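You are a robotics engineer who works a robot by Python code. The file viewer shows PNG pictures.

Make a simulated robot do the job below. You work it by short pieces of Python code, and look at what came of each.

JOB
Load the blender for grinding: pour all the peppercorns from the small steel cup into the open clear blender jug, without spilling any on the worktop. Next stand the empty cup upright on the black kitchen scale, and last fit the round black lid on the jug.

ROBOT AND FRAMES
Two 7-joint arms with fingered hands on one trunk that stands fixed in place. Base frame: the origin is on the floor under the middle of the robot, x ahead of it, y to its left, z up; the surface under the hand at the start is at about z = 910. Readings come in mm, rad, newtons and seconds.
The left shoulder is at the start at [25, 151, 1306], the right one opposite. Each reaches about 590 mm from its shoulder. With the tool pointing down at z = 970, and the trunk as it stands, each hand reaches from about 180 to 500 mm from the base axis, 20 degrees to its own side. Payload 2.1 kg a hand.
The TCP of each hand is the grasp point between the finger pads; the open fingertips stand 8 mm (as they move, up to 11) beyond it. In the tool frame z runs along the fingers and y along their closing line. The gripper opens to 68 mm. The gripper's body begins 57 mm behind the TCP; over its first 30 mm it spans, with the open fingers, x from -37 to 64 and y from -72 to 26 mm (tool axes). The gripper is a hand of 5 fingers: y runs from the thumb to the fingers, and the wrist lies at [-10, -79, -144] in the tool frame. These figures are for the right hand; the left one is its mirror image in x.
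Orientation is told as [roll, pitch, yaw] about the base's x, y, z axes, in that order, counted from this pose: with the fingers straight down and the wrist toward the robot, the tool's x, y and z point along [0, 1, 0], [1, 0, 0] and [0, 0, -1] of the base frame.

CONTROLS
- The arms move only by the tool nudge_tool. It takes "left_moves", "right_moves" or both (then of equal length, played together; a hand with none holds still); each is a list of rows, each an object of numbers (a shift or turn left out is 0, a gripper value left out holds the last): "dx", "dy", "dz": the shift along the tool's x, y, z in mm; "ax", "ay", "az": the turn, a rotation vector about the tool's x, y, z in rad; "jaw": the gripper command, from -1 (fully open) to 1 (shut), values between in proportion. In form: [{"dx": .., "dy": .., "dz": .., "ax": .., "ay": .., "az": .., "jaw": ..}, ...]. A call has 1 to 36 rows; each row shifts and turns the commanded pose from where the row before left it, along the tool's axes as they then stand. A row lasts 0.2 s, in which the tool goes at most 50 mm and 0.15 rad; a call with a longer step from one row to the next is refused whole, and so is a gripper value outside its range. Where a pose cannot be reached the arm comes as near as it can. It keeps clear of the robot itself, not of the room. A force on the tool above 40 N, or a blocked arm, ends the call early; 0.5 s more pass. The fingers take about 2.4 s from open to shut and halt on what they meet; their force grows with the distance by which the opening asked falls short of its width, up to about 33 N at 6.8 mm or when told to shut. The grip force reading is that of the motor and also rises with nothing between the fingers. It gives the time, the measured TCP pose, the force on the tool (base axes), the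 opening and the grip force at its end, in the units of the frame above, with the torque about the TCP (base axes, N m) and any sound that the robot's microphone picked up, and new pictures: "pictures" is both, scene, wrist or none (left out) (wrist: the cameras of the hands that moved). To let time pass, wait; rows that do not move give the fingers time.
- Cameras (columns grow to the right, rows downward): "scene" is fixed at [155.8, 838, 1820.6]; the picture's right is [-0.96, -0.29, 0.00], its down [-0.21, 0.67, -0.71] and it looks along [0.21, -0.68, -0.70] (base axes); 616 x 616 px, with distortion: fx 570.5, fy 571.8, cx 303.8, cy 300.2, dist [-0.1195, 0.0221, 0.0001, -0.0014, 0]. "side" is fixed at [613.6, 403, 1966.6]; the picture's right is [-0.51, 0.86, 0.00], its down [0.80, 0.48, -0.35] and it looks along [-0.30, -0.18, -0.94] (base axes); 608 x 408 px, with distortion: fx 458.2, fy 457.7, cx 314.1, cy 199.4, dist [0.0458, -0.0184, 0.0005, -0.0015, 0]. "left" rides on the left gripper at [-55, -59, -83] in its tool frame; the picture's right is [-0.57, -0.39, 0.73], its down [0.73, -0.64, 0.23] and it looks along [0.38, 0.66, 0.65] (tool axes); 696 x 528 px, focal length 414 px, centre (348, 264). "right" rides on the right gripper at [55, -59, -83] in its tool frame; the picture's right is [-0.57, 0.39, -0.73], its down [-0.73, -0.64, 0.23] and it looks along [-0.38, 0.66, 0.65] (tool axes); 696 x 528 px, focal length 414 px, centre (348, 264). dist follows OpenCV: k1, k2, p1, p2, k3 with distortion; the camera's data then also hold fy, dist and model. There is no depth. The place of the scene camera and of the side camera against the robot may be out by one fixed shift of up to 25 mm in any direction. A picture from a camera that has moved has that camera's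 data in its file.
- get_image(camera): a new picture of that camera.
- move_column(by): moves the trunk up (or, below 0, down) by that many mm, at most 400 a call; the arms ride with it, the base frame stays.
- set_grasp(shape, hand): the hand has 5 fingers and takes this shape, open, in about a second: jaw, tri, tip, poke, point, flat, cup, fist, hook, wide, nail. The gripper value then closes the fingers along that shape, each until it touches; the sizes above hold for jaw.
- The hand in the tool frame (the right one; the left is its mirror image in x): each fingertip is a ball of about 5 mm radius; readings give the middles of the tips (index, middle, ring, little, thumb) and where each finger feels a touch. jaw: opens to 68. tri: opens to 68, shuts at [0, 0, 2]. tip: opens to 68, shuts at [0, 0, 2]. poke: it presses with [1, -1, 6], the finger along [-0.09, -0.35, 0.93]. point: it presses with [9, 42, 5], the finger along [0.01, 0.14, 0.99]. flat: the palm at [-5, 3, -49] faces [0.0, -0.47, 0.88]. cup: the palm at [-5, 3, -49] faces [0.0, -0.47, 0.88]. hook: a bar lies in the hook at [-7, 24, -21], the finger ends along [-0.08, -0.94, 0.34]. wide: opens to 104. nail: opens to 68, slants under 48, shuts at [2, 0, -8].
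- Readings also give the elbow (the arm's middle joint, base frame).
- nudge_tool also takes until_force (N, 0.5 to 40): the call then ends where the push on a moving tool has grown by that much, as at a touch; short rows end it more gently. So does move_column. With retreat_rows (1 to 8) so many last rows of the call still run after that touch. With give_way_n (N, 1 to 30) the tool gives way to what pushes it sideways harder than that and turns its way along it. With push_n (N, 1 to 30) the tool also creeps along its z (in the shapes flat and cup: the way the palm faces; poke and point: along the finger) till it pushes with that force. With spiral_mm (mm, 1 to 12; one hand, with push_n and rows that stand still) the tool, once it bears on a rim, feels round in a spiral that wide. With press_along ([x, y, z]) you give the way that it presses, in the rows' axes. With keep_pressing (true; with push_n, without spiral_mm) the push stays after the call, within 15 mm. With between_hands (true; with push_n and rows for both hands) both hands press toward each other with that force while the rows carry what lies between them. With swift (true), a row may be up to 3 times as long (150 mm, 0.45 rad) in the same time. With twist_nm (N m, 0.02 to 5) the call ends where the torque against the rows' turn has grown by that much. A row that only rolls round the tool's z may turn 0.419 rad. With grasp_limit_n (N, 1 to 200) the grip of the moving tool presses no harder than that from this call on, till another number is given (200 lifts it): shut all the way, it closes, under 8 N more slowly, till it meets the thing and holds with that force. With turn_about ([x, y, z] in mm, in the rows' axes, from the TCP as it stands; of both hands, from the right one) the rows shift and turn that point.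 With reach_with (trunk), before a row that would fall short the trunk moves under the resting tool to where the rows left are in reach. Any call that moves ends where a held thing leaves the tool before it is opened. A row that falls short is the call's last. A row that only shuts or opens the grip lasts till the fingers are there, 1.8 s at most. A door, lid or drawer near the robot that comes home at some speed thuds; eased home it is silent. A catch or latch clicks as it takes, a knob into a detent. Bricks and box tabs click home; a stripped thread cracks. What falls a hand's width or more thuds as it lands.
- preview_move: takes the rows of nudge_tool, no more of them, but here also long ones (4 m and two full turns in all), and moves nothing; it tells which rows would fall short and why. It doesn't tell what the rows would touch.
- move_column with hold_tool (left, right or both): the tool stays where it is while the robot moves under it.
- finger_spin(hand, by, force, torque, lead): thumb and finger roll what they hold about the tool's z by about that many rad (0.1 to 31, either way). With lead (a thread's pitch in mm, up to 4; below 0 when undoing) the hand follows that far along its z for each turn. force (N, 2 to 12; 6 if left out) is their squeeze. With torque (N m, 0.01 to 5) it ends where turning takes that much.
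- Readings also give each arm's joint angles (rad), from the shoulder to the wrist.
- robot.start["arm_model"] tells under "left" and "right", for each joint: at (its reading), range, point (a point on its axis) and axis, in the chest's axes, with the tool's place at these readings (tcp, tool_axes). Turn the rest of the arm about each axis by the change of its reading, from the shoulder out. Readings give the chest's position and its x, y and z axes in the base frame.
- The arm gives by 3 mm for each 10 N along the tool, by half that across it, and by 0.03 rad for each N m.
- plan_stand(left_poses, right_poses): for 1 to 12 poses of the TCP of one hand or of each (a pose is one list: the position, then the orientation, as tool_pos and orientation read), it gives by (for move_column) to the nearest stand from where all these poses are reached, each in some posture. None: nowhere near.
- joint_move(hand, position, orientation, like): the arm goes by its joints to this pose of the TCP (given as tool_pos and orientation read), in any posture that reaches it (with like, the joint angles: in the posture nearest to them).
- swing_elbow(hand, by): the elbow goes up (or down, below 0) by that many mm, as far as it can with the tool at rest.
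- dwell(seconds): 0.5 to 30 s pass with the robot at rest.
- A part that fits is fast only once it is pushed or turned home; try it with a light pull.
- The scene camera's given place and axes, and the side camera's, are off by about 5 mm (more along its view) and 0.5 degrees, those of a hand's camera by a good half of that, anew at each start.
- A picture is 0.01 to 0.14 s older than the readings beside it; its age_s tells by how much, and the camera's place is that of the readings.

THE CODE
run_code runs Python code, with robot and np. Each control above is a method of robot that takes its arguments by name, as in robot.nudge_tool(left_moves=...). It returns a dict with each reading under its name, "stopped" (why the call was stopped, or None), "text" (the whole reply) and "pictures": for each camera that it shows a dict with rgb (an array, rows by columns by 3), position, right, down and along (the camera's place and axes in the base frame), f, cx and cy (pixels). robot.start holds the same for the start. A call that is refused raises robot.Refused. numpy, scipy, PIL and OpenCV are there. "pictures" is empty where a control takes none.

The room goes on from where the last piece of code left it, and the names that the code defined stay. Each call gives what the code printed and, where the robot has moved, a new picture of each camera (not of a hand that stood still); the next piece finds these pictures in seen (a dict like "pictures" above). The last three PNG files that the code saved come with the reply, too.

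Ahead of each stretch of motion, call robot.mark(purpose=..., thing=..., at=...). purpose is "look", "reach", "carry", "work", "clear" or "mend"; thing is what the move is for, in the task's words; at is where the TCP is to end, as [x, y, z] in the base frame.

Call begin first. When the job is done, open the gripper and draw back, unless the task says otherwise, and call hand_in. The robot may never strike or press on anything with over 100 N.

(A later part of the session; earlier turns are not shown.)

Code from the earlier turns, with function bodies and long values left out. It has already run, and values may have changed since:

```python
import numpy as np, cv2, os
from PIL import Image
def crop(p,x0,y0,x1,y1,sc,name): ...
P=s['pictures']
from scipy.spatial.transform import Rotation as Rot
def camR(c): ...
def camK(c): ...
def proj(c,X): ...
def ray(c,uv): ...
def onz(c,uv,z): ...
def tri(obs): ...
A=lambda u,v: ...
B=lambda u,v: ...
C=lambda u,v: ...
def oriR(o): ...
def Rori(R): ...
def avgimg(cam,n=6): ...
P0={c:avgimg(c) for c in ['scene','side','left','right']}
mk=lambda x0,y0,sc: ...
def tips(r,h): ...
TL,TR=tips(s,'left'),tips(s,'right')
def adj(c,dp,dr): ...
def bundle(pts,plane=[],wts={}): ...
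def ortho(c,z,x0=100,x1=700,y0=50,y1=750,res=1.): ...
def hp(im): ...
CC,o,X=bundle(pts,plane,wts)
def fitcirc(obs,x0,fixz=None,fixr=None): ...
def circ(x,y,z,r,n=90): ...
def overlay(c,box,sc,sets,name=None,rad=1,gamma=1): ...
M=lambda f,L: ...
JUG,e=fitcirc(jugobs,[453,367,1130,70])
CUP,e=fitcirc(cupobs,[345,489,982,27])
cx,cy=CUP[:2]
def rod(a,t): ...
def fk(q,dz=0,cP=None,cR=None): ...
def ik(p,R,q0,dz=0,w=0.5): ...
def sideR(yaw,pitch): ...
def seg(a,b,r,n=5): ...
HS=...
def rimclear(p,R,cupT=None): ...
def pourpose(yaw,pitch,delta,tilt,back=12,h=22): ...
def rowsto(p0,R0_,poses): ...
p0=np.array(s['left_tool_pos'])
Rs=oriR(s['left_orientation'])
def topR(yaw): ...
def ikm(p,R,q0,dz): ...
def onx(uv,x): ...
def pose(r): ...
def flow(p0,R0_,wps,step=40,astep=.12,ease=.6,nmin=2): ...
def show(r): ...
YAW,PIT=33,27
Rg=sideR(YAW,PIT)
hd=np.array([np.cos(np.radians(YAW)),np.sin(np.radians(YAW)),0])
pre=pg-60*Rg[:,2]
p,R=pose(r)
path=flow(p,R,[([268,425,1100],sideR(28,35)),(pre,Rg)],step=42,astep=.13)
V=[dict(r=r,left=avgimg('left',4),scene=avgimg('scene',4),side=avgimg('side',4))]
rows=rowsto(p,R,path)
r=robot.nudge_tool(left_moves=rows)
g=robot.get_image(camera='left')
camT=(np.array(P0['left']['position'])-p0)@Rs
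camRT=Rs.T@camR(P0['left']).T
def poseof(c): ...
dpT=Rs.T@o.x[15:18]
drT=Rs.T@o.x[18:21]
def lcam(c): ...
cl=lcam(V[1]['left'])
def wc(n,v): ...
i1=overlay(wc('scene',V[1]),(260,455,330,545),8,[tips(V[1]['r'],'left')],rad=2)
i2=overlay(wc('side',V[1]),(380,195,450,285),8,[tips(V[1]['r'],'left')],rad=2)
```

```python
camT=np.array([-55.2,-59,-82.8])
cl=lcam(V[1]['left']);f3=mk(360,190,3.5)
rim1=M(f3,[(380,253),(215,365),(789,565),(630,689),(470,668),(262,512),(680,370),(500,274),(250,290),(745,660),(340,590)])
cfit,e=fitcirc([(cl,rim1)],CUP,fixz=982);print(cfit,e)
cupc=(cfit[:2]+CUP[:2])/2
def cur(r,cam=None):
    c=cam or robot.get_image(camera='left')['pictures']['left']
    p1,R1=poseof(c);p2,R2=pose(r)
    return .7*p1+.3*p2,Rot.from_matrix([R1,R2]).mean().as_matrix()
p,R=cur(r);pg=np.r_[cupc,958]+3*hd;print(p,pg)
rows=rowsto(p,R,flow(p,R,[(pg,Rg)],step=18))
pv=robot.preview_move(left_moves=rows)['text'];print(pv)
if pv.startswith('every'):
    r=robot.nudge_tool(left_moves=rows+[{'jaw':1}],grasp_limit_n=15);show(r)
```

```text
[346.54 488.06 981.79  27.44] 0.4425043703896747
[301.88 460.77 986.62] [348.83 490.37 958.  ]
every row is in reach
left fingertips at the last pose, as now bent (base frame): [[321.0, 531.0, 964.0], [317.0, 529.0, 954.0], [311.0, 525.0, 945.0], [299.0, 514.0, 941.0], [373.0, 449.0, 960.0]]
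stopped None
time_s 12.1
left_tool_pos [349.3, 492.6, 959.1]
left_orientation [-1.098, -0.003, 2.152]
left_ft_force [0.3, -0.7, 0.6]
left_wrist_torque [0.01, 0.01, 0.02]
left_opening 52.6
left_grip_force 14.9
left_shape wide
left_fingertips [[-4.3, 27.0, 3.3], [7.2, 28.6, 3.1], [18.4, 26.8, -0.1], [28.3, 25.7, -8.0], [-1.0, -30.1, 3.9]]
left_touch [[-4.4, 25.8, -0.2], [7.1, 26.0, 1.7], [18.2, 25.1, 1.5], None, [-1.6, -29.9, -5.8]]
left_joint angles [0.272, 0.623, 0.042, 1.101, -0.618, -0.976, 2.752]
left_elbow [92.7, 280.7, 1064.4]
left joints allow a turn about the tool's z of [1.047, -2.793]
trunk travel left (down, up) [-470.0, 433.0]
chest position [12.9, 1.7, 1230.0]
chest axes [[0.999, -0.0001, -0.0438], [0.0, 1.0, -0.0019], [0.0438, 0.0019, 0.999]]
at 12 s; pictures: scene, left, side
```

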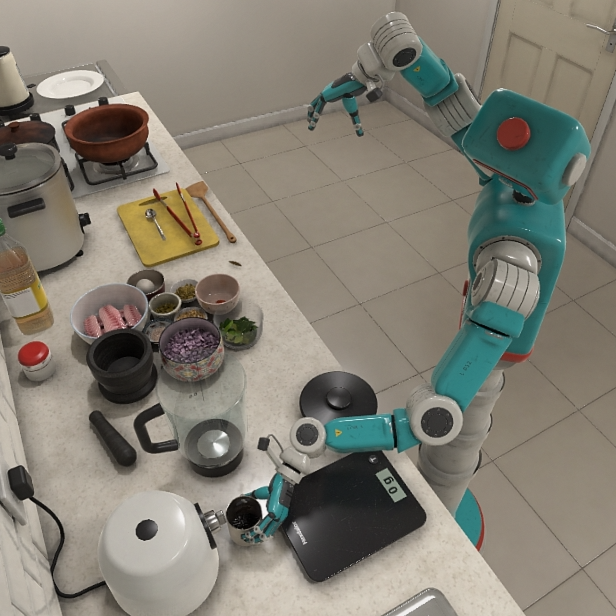

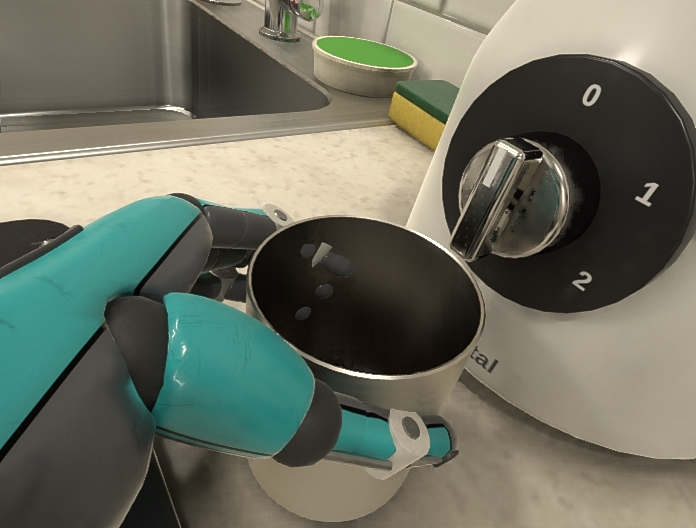

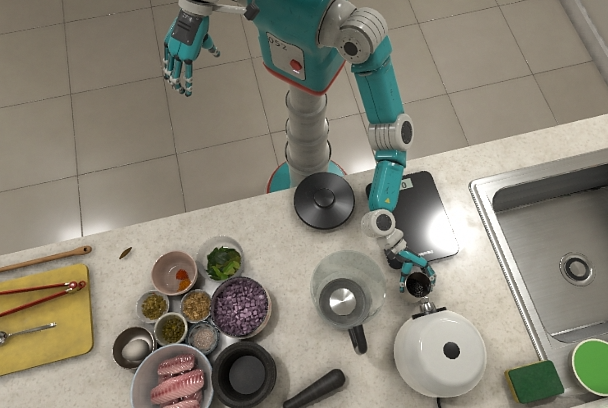

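```python
V.append(dict(r=r,left=avgimg('left',4),scene=avgimg('scene',4),side=avgimg('side',4)))
cl=lcam(V[2]['left']);p,R=cur(r,V[2]['left']);print(p,poseof(V[2]['left'])[0])
rim2=[(334,215),(247,275),(486,310),(385,378),(300,355),(450,252),(400,226),(270,235),(460,358),(262,315)]
cf,e=fitcirc([(cl,rim2)],CUP,fixr=27.4);print(cf,e)
pC,RC=poseof(V[2]['left'])
rimT=RC.T@(cf[:3]-pC);upT=RC.T@np.array([0,0,1.]);print(rimT,upT)
gz=pC[2]
Rgrasp=RC.copy()
def cuppts(p,R):
    Q=R@Rgrasp.T;S=np.vstack([circ(0,0,-h,27.6,40) for h in np.linspace(0,72,10)])
    return p+R@rimT+S@Q.T
HS[-3:]=[(-56,-61,-86,12),(-61,-67,-93,18),(-35,-62,-105,14)]
def jugd(W,rad=0):
    rr=np.linalg.norm(W[:,:2]-JUG[:2],axis=1);return np.hypot(rr-68,np.maximum(W[:,2]-1118,0))-rad-2
def Rz(deg): return rod([0,0,1],np.radians(deg))
def pourpose(yaw,tilt,back,h,delta=-38):
    R=Rz(yaw-YAW)@Rgrasp;a=np.radians(yaw+delta);d=np.array([np.cos(a),np.sin(a),0]);Q=rod(np.cross([0,0,1],d),np.radians(tilt))
    lip=np.array([JUG[0],JUG[1],1118+h])-back*d
    return lip-Q@(27*d+R@rimT),Q@R
back=np.array([-.74,-.67,0])
wp=[(p+7*back+[0,0,6],R),(p+15*back+[0,0,28],R),(np.array([330,468,1070.]),Rz(-10)@R),(np.array([345,452,1165.]),pourpose(5,8,0,0)[1]),pourpose(-5,35,55,75),pourpose(-8,60,22,50)]
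carry=flow(p,R,wp[:2],step=12,ease=.5)[:-1]
carry+=flow(*carry[-1],wp[2:],step=30,astep=.11,ease=.5)
pour=flow(*carry[-1],[pourpose(-8,78,18,31),pourpose(-8,95,16,20),pourpose(-8,112,13,19),pourpose(-8,130,8,22)],step=10,astep=.045,ease=.5)
fin=np.array([[369.5,509,z] for z in range(980,1016,3)])
for pp,RR in carry+pour[::3]+pour[-1:]:
    W=pp+HS[:,:3]@RR.T;d=jugd(W,HS[:,3]);cp=cuppts(pp,RR)
    print(pp.round(),'tilt',round(np.degrees(np.arccos(min(1,(RR@upT)[2])))),'hand',round(d.min()),d.argmin(),'cup',round(jugd(cp).min()),'dial',round(np.linalg.norm(cp[:,None]-fin,axis=2).min()))
print(len(carry),len(pour))
print(robot.preview_move(left_moves=rowsto(p,R,carry+pour[::4]+pour[-1:]))['text'])
overlay(cl,(230,190,510,528),3,[cuppts(pC,RC)[:40],cuppts(pC,RC)[-40:]],'a.png',gamma=.7);
```

```text
[349.26 492.31 959.59] [349.25 492.18 959.79]
[346.78 489.79 981.79  27.43] 0.4730249512317362
[-18.07  -0.55 -12.99] [-0.89  0.   -0.45]
[346. 489. 963.] tilt 0 hand 33 42 cup 64 dial 7
[341. 485. 972.] tilt 0 hand 36 42 cup 64 dial 13
[339. 483. 982.] tilt 0 hand 38 42 cup 64 dial 17
[336. 480. 996.] tilt 0 hand 42 42 cup 65 dial 20
[ 332.  476. 1024.] tilt 0 hand 49 42 cup 64 dial 26
[ 330.  471. 1051.] tilt 0 hand 50 0 cup 63 dial 31
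[ 330.  467. 1079.] tilt 0 hand 49 0 cup 61 dial 37
[ 332.  463. 1107.] tilt 1 hand 47 0 cup 57 dial 56
[ 337.  459. 1135.] tilt 4 hand 46 0 cup 52 dial 80
[ 342.  454. 1159.] tilt 7 hand 52 0 cup 49 dial 103
[ 350.  448. 1172.] tilt 11 hand 54 0 cup 44 dial 115
[ 360.  444. 1179.] tilt 16 hand 53 0 cup 39 dial 123
[ 370.  439. 1184.] tilt 22 hand 52 0 cup 36 dial 130
[ 379.  435. 1187.] tilt 28 hand 51 0 cup 33 dial 135
[ 388.  431. 1189.] tilt 33 hand 49 0 cup 31 dial 139
[ 395.  426. 1189.] tilt 39 hand 46 0 cup 28 dial 141
[ 402.  420. 1188.] tilt 45 hand 44 0 cup 26 dial 143
[ 409.  415. 1185.] tilt 51 hand 41 0 cup 23 dial 144
[ 414.  410. 1181.] tilt 57 hand 37 0 cup 20 dial 145
[ 417.  408. 1178.] tilt 60 hand 35 0 cup 18 dial 144
[ 417.  407. 1178.] tilt 61 hand 34 0 cup 18 dial 144
[ 420.  405. 1173.] tilt 69 hand 29 0 cup 17 dial 143
[ 423.  402. 1169.] tilt 76 hand 26 0 cup 17 dial 144
[ 425.  399. 1167.] tilt 84 hand 24 0 cup 18 dial 146
[ 428.  396. 1165.] tilt 91 hand 23 0 cup 20 dial 150
[ 431.  393. 1165.] tilt 99 hand 24 0 cup 24 dial 157
[ 434.  390. 1167.] tilt 106 hand 24 41 cup 31 dial 166
[ 438.  386. 1169.] tilt 114 hand 20 41 cup 37 dial 176
[ 443.  381. 1171.] tilt 121 hand 17 41 cup 44 dial 187
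[ 447.  376. 1173.] tilt 129 hand 16 41 cup 52 dial 196
[ 448.  376. 1173.] tilt 130 hand 16 41 cup 53 dial 197
20 29
every row is in reach
left fingertips at the last pose, as now bent (base frame): [[472.0, 385.0, 1181.0], [468.0, 387.0, 1192.0], [462.0, 385.0, 1201.0], [455.0, 378.0, 1210.0], [421.0, 370.0, 1156.0]]
at 12 s; pictures: scene, side, a.png
```

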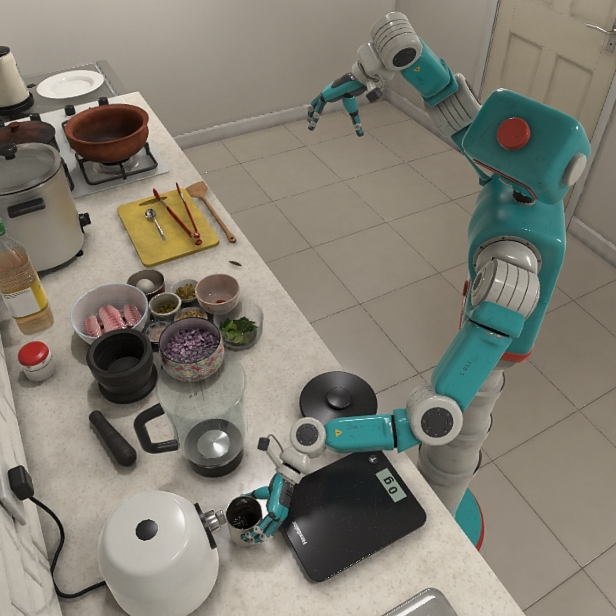

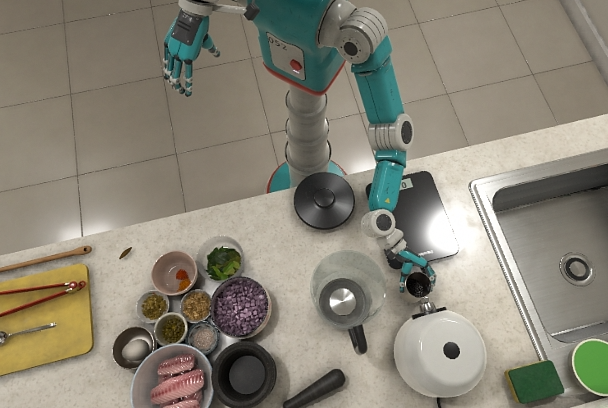

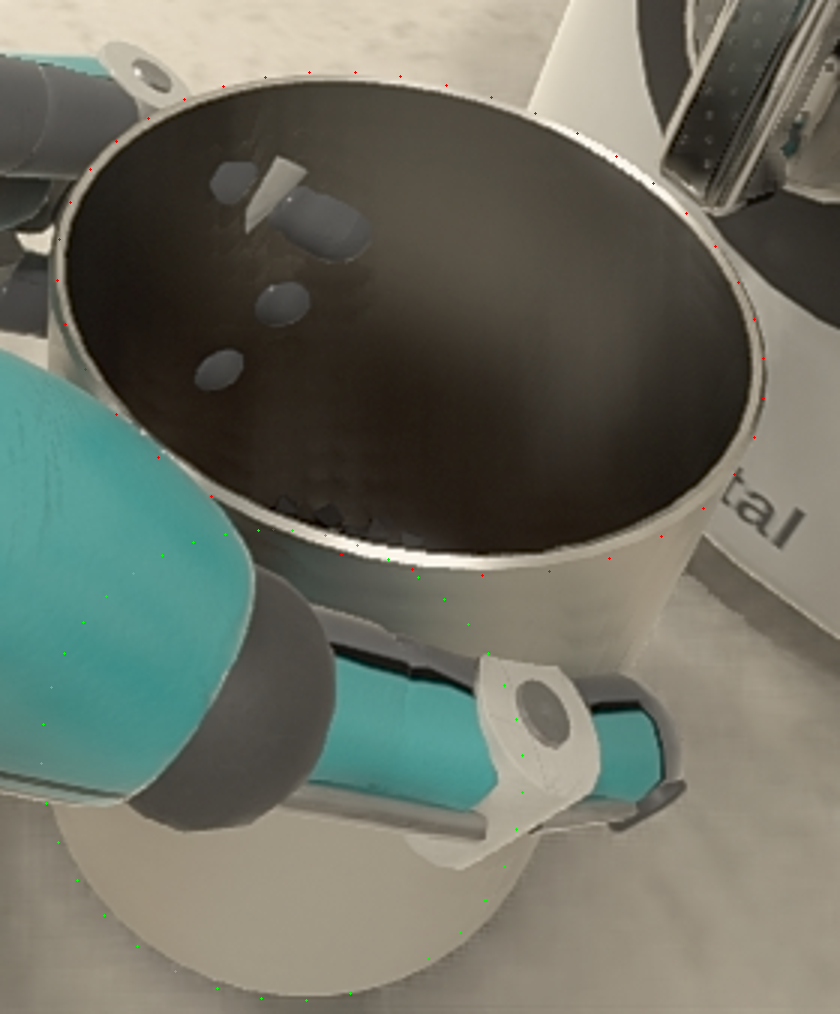

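```python
robot.mark(purpose='carry',thing='small steel cup',at=list(map(float,carry[-1][0])))
r=robot.nudge_tool(left_moves=rowsto(p,R,carry));show(r);print(carry[-1][0],Rori(carry[-1][1]))
V.append(dict(r=r,left=avgimg('left',1),scene=avgimg('scene',1),side=avgimg('side',1)))
cl=lcam(V[-1]['left']);pC,RC=poseof(V[-1]['left']);print(pC)
overlay(cl,(0,0,696,528),1.7,[cuppts(pC,RC)[:40],cuppts(pC,RC)[-40:],circ(*JUG)],'a.png',gamma=.8,rad=2);
```

```text
stopped None
time_s 16.5
left_tool_pos [417.5, 409.0, 1178.0]
left_orientation [-0.163, -0.563, 1.139]
left_ft_force [-0.1, 0.4, -0.9]
left_wrist_torque [-0.03, 0.0, 0.02]
left_opening 52.6
left_grip_force 15.3
left_shape wide
left_fingertips [[-4.3, 27.0, 3.3], [7.4, 28.2, 2.7], [18.4, 26.8, -0.1], [28.1, 23.8, -7.8], [-0.3, -32.1, 2.5]]
left_touch [[-3.5, 25.5, -0.2], [7.4, 26.5, 1.9], [17.5, 24.7, 0.3], None, [-0.7, -27.4, -17.8]]
left_joint angles [-0.602, 2.274, 0.264, 1.621, 0.773, -1.127, 2.079]
left_elbow [134.8, 313.9, 1335.9]
left joints allow a turn about the tool's z of [2.269, -1.222]
trunk travel left (down, up) [-470.0, 433.0]
chest position [14.5, 2.5, 1231.3]
chest axes [[0.999, -0.0001, -0.0444], [0.0, 1.0, -0.002], [0.0444, 0.002, 0.999]]
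[ 417.06  407.61 1178.44] [-0.16 -0.57  1.14]
[ 417.43  406.41 1179.44]
at 17 s; pictures: scene, left, side, a.png
```

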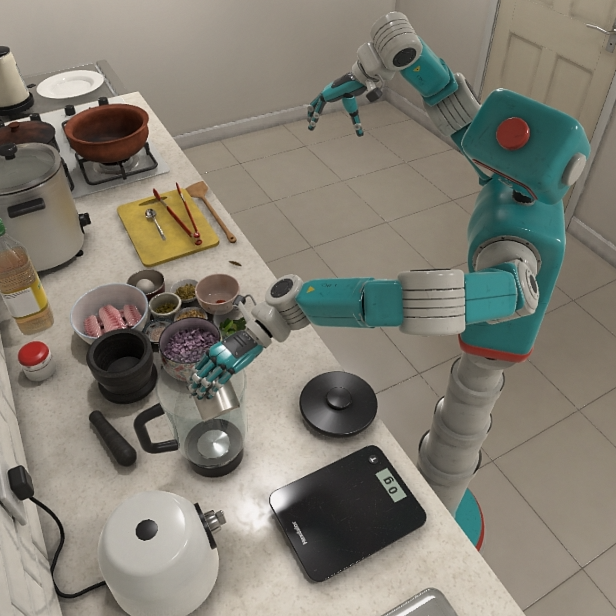

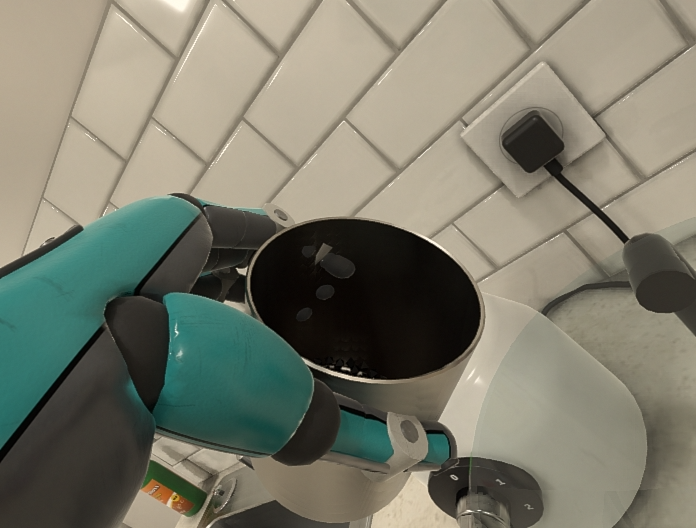

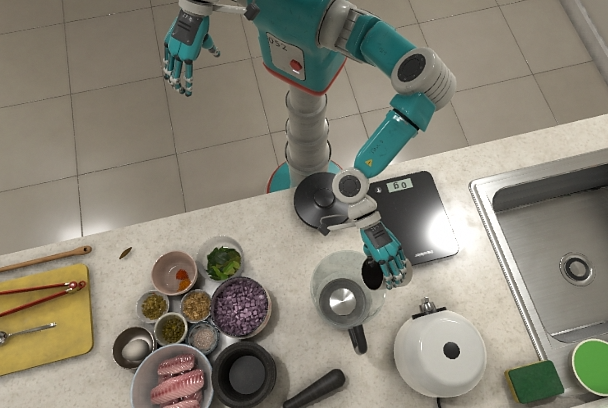

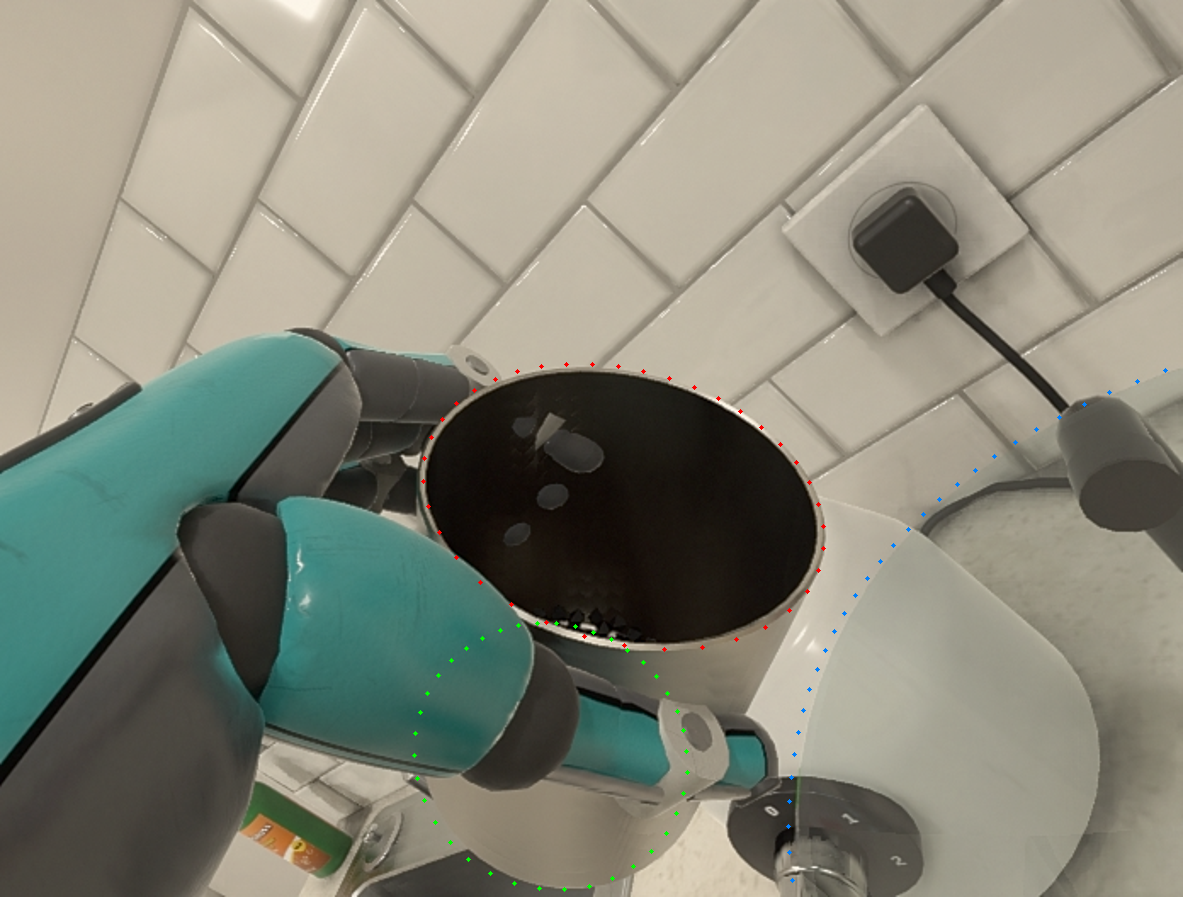

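```python
p,R=cur(r,V[-1]['left'])
pour=flow(p,R,[pourpose(-8,78,18,31),pourpose(-8,95,16,20),pourpose(-8,112,13,19),pourpose(-8,130,8,22)],step=10,astep=.045,ease=.5)
rows=rowsto(p,R,pour)+[{'dx':0}]*4
pv=robot.preview_move(left_moves=rows)['text'];print(pv)
if pv.startswith('every'):
    robot.mark(purpose='work',thing='peppercorns from the steel cup into the blender jug',at=list(map(float,pour[-1][0])))
    r=robot.nudge_tool(left_moves=rows);show(r)
    V.append(dict(r=r,left=avgimg('left',1),scene=avgimg('scene',1),side=avgimg('side',1)))
    cl=lcam(V[-1]['left']);pC,RC=poseof(V[-1]['left']);print(pC)
    overlay(cl,(0,0,696,528),1.7,[cuppts(pC,RC)[:40],circ(*JUG)],'a.png',gamma=.7,rad=1);
```

```text
every row is in reach
left fingertips at the last pose, as now bent (base frame): [[471.0, 385.0, 1181.0], [466.0, 387.0, 1191.0], [461.0, 385.0, 1201.0], [454.0, 378.0, 1209.0], [419.0, 371.0, 1157.0]]
stopped None
time_s 24.0
left_tool_pos [441.8, 377.9, 1173.6]
left_orientation [1.234, -0.519, 0.319]
left_ft_force [0.2, -0.3, -0.5]
left_wrist_torque [-0.01, -0.01, 0.01]
left_opening 51.8
left_grip_force 15.2
left_shape wide
left_fingertips [[-3.8, 26.7, 2.2], [6.1, 28.5, 2.3], [19.0, 27.6, 0.4], [28.1, 23.8, -7.8], [-0.9, -30.9, 3.2]]
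left_touch [[-4.2, 25.5, -0.1], [6.4, 26.1, 2.3], [17.8, 24.6, 1.3], [27.0, 21.0, -7.2], [-0.4, -28.9, -6.5]]
left_joint angles [-1.143, 2.564, 0.564, 1.278, 0.545, -1.557, 1.197]
left_elbow [212.9, 257.1, 1282.7]
left hand out of reach, approached as far as the arm can row 29 (row 29: joint 1, 2 at its end (1 is at the shoulder); short by 3.0 mm and 0.017 rad)
left joints allow a turn about the tool's z of [1.396, 0.0]
trunk travel left (down, up) [-470.0, 433.0]
chest position [14.4, 1.9, 1231.9]
chest axes [[0.999, -0.0001, -0.0446], [0.0, 1.0, -0.0017], [0.0446, 0.0017, 0.999]]
[ 444.61  379.74 1172.85]
at 24 s; pictures: scene, left, side, a.png
```

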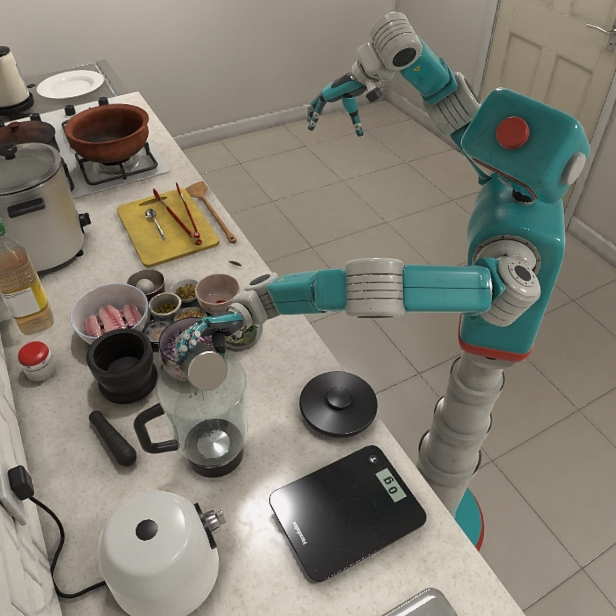

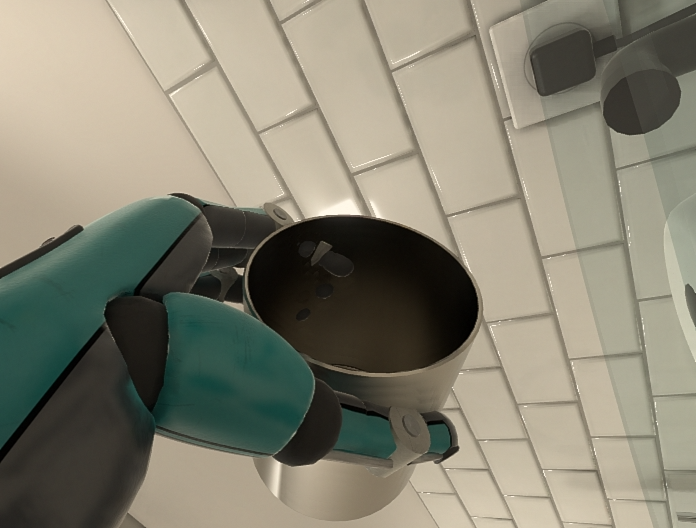

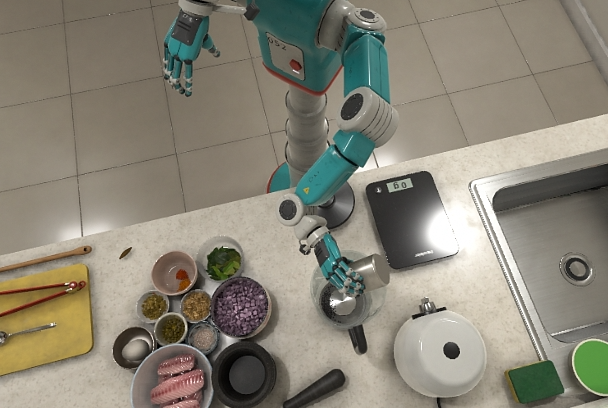

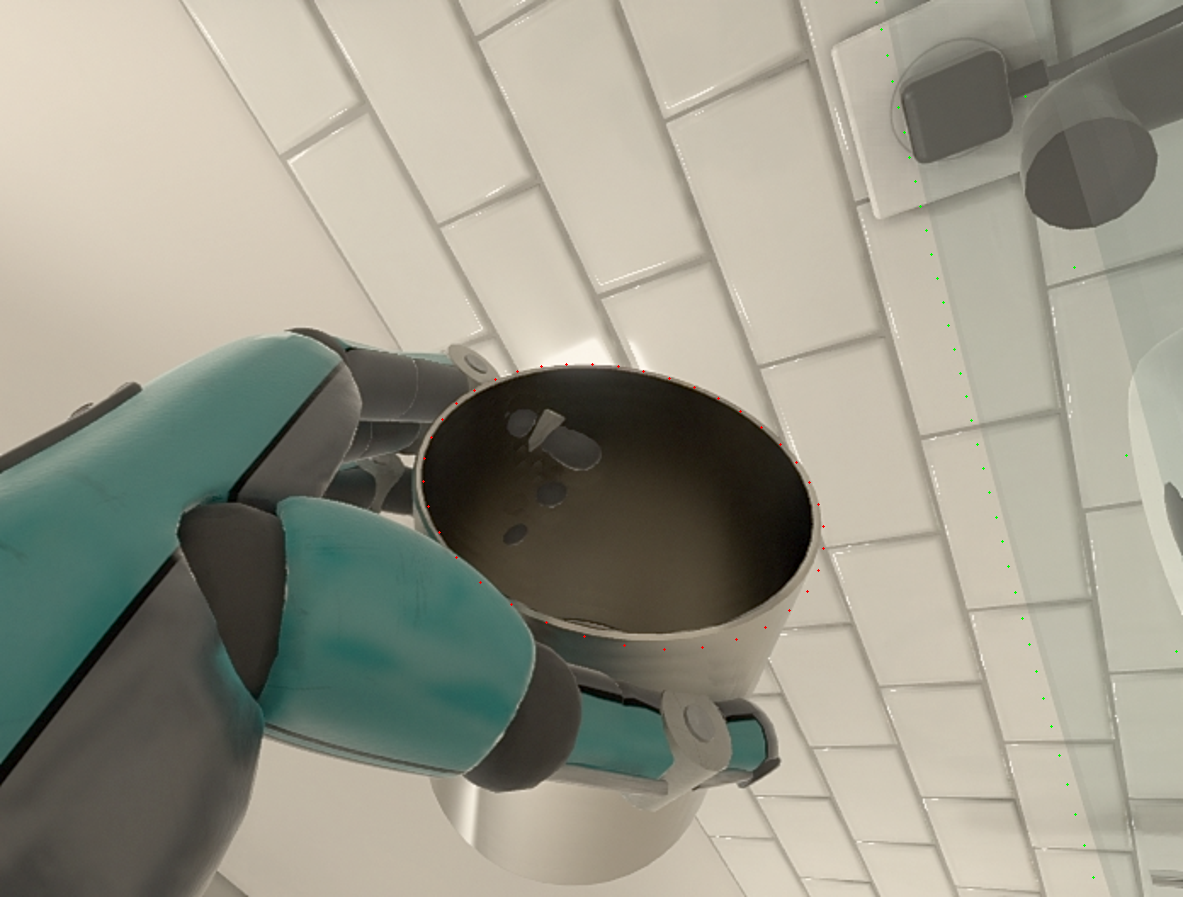

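```python
V[-1]=dict(r=r,left=avgimg('left',4),scene=avgimg('scene',4),side=avgimg('side',4))
i1=overlay(V[-1]['scene'],(140,320,280,490),5,[],gamma=.7);i2=overlay(V[-1]['side'],(290,195,410,365),5,[],gamma=.7)
Image.fromarray(np.hstack([i1,i2])).save('a.png')
def diffim(n,v):
    a=v[n]['rgb'].astype(float).mean(2);b=P0[n]['rgb'].astype(float).mean(2);a*=np.median(b/(a+1))
    return np.clip(128+3*(a-b),0,255).astype(np.uint8)
Image.fromarray(diffim('scene',V[-1])[230:,:460]).resize((1150,965),Image.BICUBIC).save('b.png')
overlay(V[-1]['left'],(230,190,510,400),4,[],'c.png',gamma=.5);
```

```text
at 24 s; pictures: a.png, b.png, c.png
```

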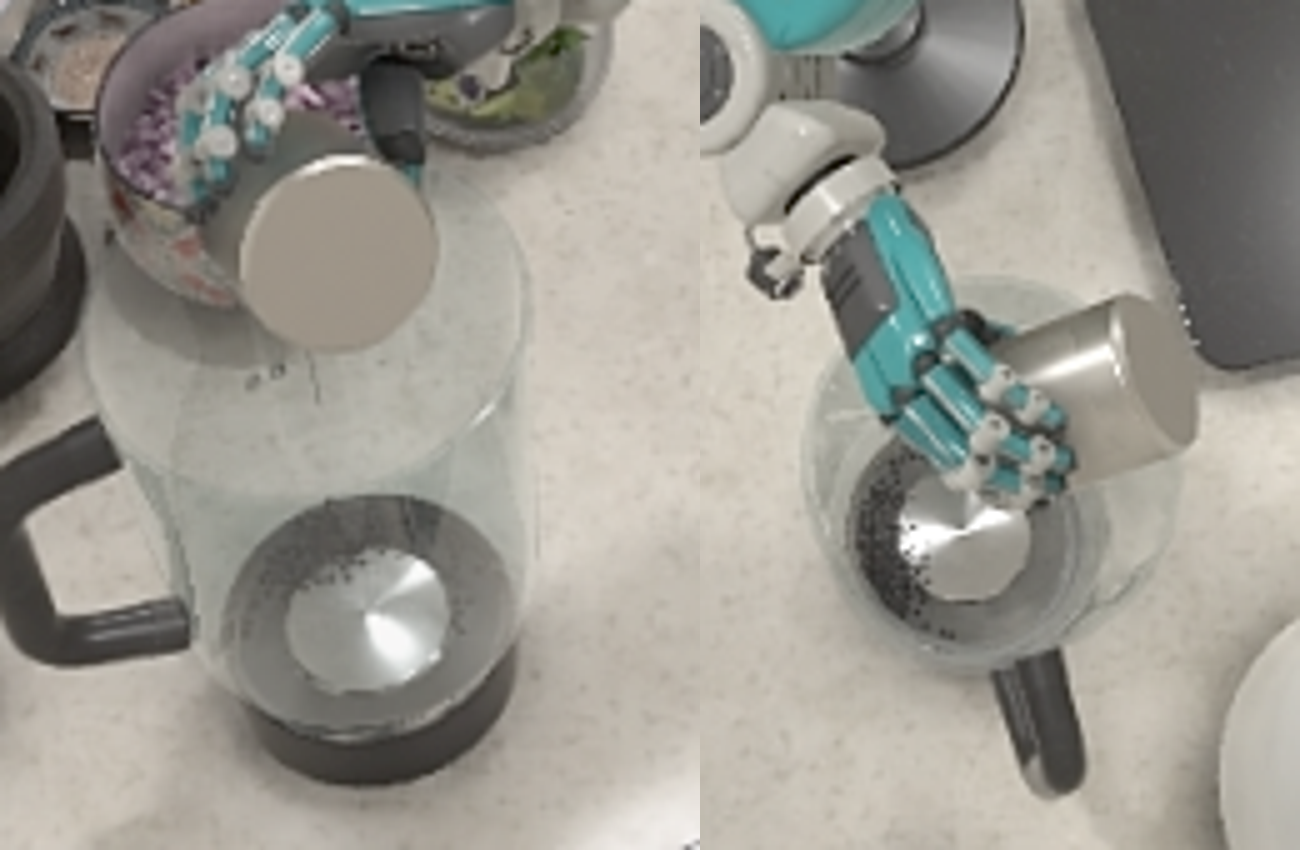

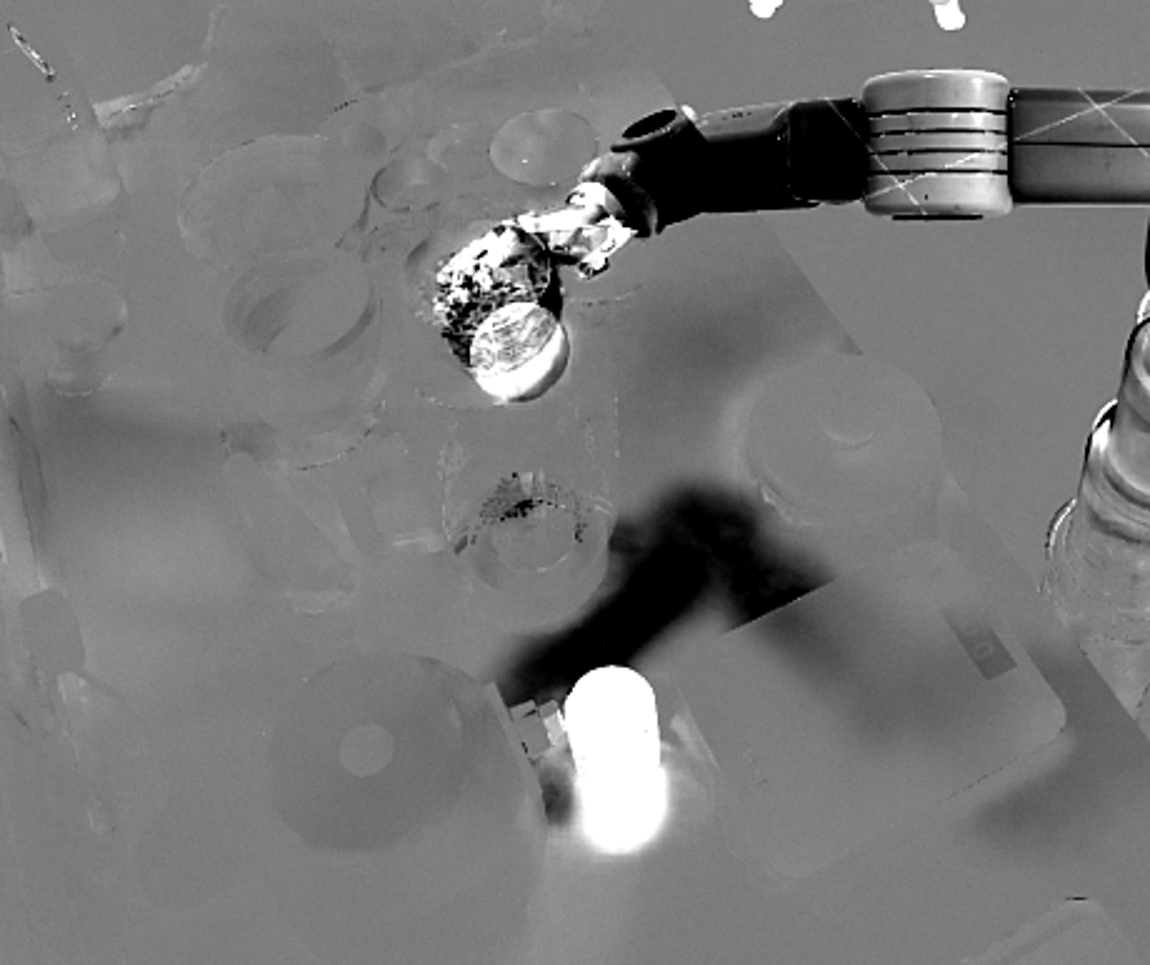

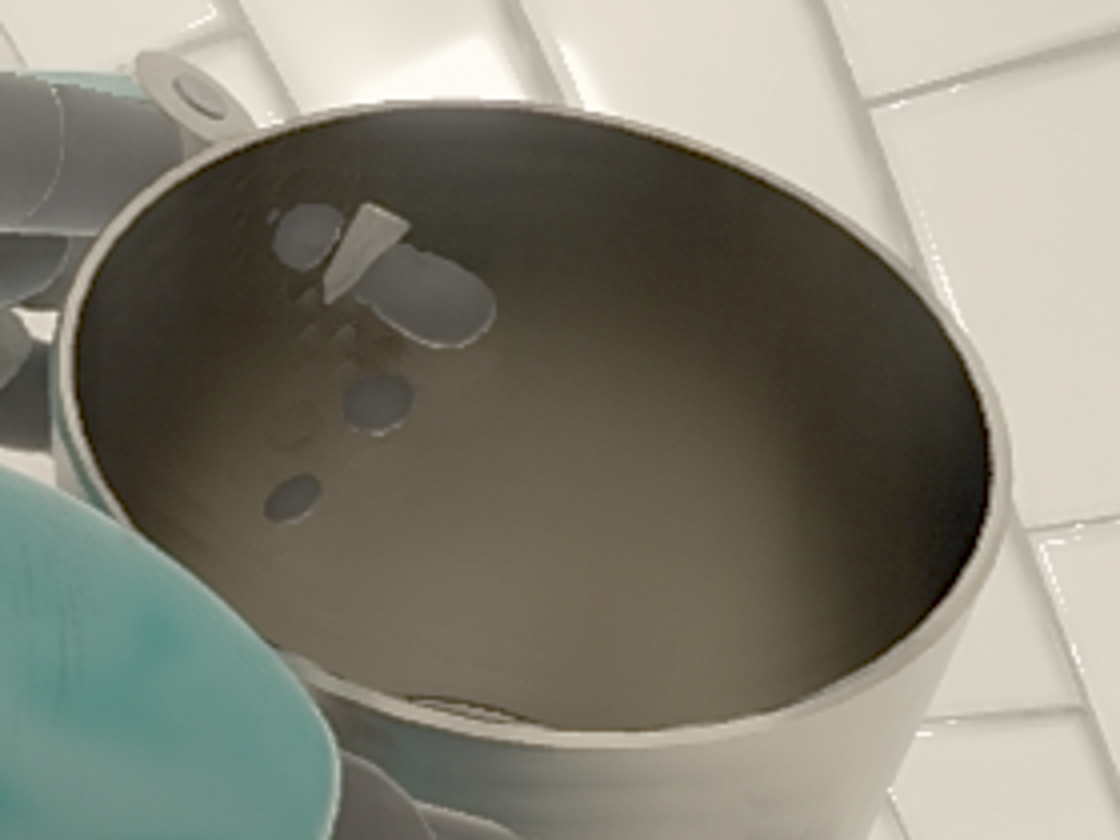

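```python
p,R=cur(r,V[-1]['left'])
Rset=Rz(10-YAW)@Rgrasp;setc=np.array([209.,420.]);pset=np.r_[setc,931+72]-Rset@rimT
mid1=(np.array([325,428,1180.]),pourpose(4,18,0,0,delta=-12)[1])
ret=flow(p,R,[pourpose(-8,100,18,28),pourpose(-6,60,45,58),mid1],step=30,astep=.13,ease=.55)
down=flow(*mid1,[(pset+[35,3,120],pourpose(8,4,0,0,delta=-12)[1]),(pset+[0,0,14],Rset)],step=35,ease=.6)
for pp,RR in ret+down:
    W=pp+HS[:,:3]@RR.T;d=jugd(W,HS[:,3]);cp=cuppts(pp,RR)
    print(pp.round(),'tilt',round(np.degrees(np.arccos(min(1,(RR@upT)[2])))),'hand',round(d.min()),d.argmin(),'cup',round(jugd(cp).min()))
v=CC['side']['position']-mid1[0];print(np.degrees(np.arccos(v@(mid1[1]@upT)/np.linalg.norm(v))))
later=[(pset,Rset),(pset-55*Rset[:,2]+[0,0,20],Rset),([255,300,1030],topR(-15)),([266,211,990],topR(-25)),([266,211,945],topR(-25)),([310,240,1160],topR(-10)),([452,367,1175],topR(20)),([452,367,1130],topR(20))]
print(len(ret+down+later))
print(robot.preview_move(left_moves=rowsto(p,R,ret+down+later))['text'])
```

```text
[ 442.  381. 1173.] tilt 123 hand 16 41 cup 47
[ 439.  385. 1173.] tilt 117 hand 20 41 cup 43
[ 435.  389. 1174.] tilt 110 hand 25 42 cup 39
[ 431.  393. 1174.] tilt 103 hand 31 0 cup 35
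[ 427.  398. 1175.] tilt 95 hand 30 0 cup 32
[ 422.  404. 1177.] tilt 88 hand 30 0 cup 31
[ 417.  410. 1180.] tilt 81 hand 32 0 cup 32
[ 412.  415. 1183.] tilt 74 hand 34 0 cup 34
[ 405.  420. 1186.] tilt 66 hand 37 0 cup 36
[ 398.  423. 1186.] tilt 59 hand 39 0 cup 36
[ 390.  424. 1186.] tilt 52 hand 41 0 cup 37
[ 380.  425. 1186.] tilt 45 hand 45 0 cup 39
[ 369.  426. 1185.] tilt 38 hand 49 0 cup 41
[ 357.  427. 1184.] tilt 32 hand 55 0 cup 46
[ 344.  428. 1183.] tilt 25 hand 62 0 cup 52
[ 331.  428. 1181.] tilt 20 hand 69 0 cup 58
[ 325.  428. 1180.] tilt 18 hand 73 0 cup 61
[ 315.  428. 1173.] tilt 16 hand 76 0 cup 67
[ 296.  427. 1158.] tilt 12 hand 84 0 cup 79
[ 274.  426. 1137.] tilt 8 hand 99 0 cup 95
[ 255.  425. 1114.] tilt 5 hand 115 0 cup 110
[ 240.  424. 1087.] tilt 3 hand 129 0 cup 124
[ 228.  423. 1060.] tilt 2 hand 141 0 cup 136
[ 219.  422. 1031.] tilt 0 hand 149 0 cup 145
[ 214.  422. 1007.] tilt 0 hand 154 0 cup 150
[212. 421. 995.] tilt 0 hand 156 0 cup 151
2.1304938302221808
34
every row is in reach
left fingertips at the last pose, as now bent (base frame): [[477.0, 373.0, 1128.0], [475.0, 384.0, 1127.0], [470.0, 395.0, 1130.0], [464.0, 402.0, 1138.0], [422.0, 356.0, 1127.0]]
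at 24 s; pictures: scene, side
```

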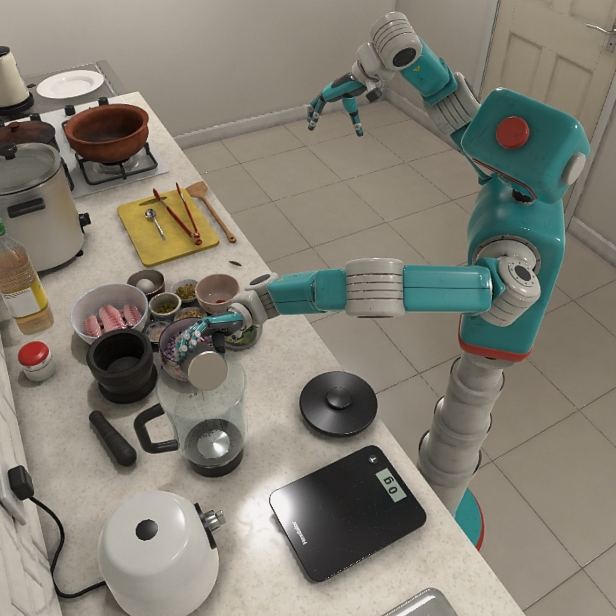

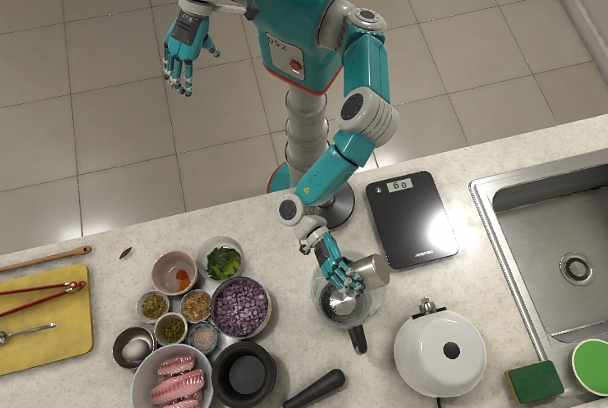

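```python
robot.mark(purpose='carry',thing='empty steel cup to the black kitchen scale',at=list(map(float,pset)))
r=robot.nudge_tool(left_moves=rowsto(p,R,ret));show(r)
V.append(dict(r=r,left=avgimg('left',3),scene=avgimg('scene',3),side=avgimg('side',4)))
cl=lcam(V[-1]['left']);pC,RC=poseof(V[-1]['left']);print(pC)
u=proj(CC['side'],pC+RC@rimT)[0].astype(int)
overlay(V[-1]['side'],(u[0]-40,u[1]-40,u[0]+40,u[1]+40),10,[],'a.png',gamma=.5)
overlay(cl,(230,190,510,528),3,[cuppts(pC,RC)[:40],cuppts(pC,RC)[-40:]],'b.png',gamma=.7);
```

```text
stopped None
time_s 27.8
left_tool_pos [324.1, 429.1, 1180.3]
left_orientation [-0.797, -0.07, 1.636]
left_ft_force [0.5, -0.7, 0.0]
left_wrist_torque [0.03, 0.0, 0.0]
left_opening 51.8
left_grip_force 15.8
left_shape wide
left_fingertips [[-4.1, 28.1, 1.5], [6.1, 28.5, 2.3], [19.0, 27.6, 0.4], [28.1, 23.8, -7.8], [-0.9, -30.9, 3.2]]
left_touch [[-3.5, 25.5, 0.1], [6.8, 26.0, 2.1], [18.4, 24.4, 0.6], [26.7, 20.6, -6.9], [-1.3, -28.6, -6.1]]
left_joint angles [-0.609, 1.374, 0.953, 2.037, 0.611, -1.463, 2.091]
left_elbow [30.0, 368.6, 1206.2]
left joints allow a turn about the tool's z of [1.222, -1.396]
trunk travel left (down, up) [-470.0, 433.0]
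chest position [13.2, 3.7, 1231.0]
chest axes [[0.9991, -0.0001, -0.0432], [0.0, 1.0, -0.0025], [0.0432, 0.0025, 0.9991]]
[ 325.64  429.43 1181.6 ]
at 28 s; pictures: scene, left, side, a.png, b.png
```

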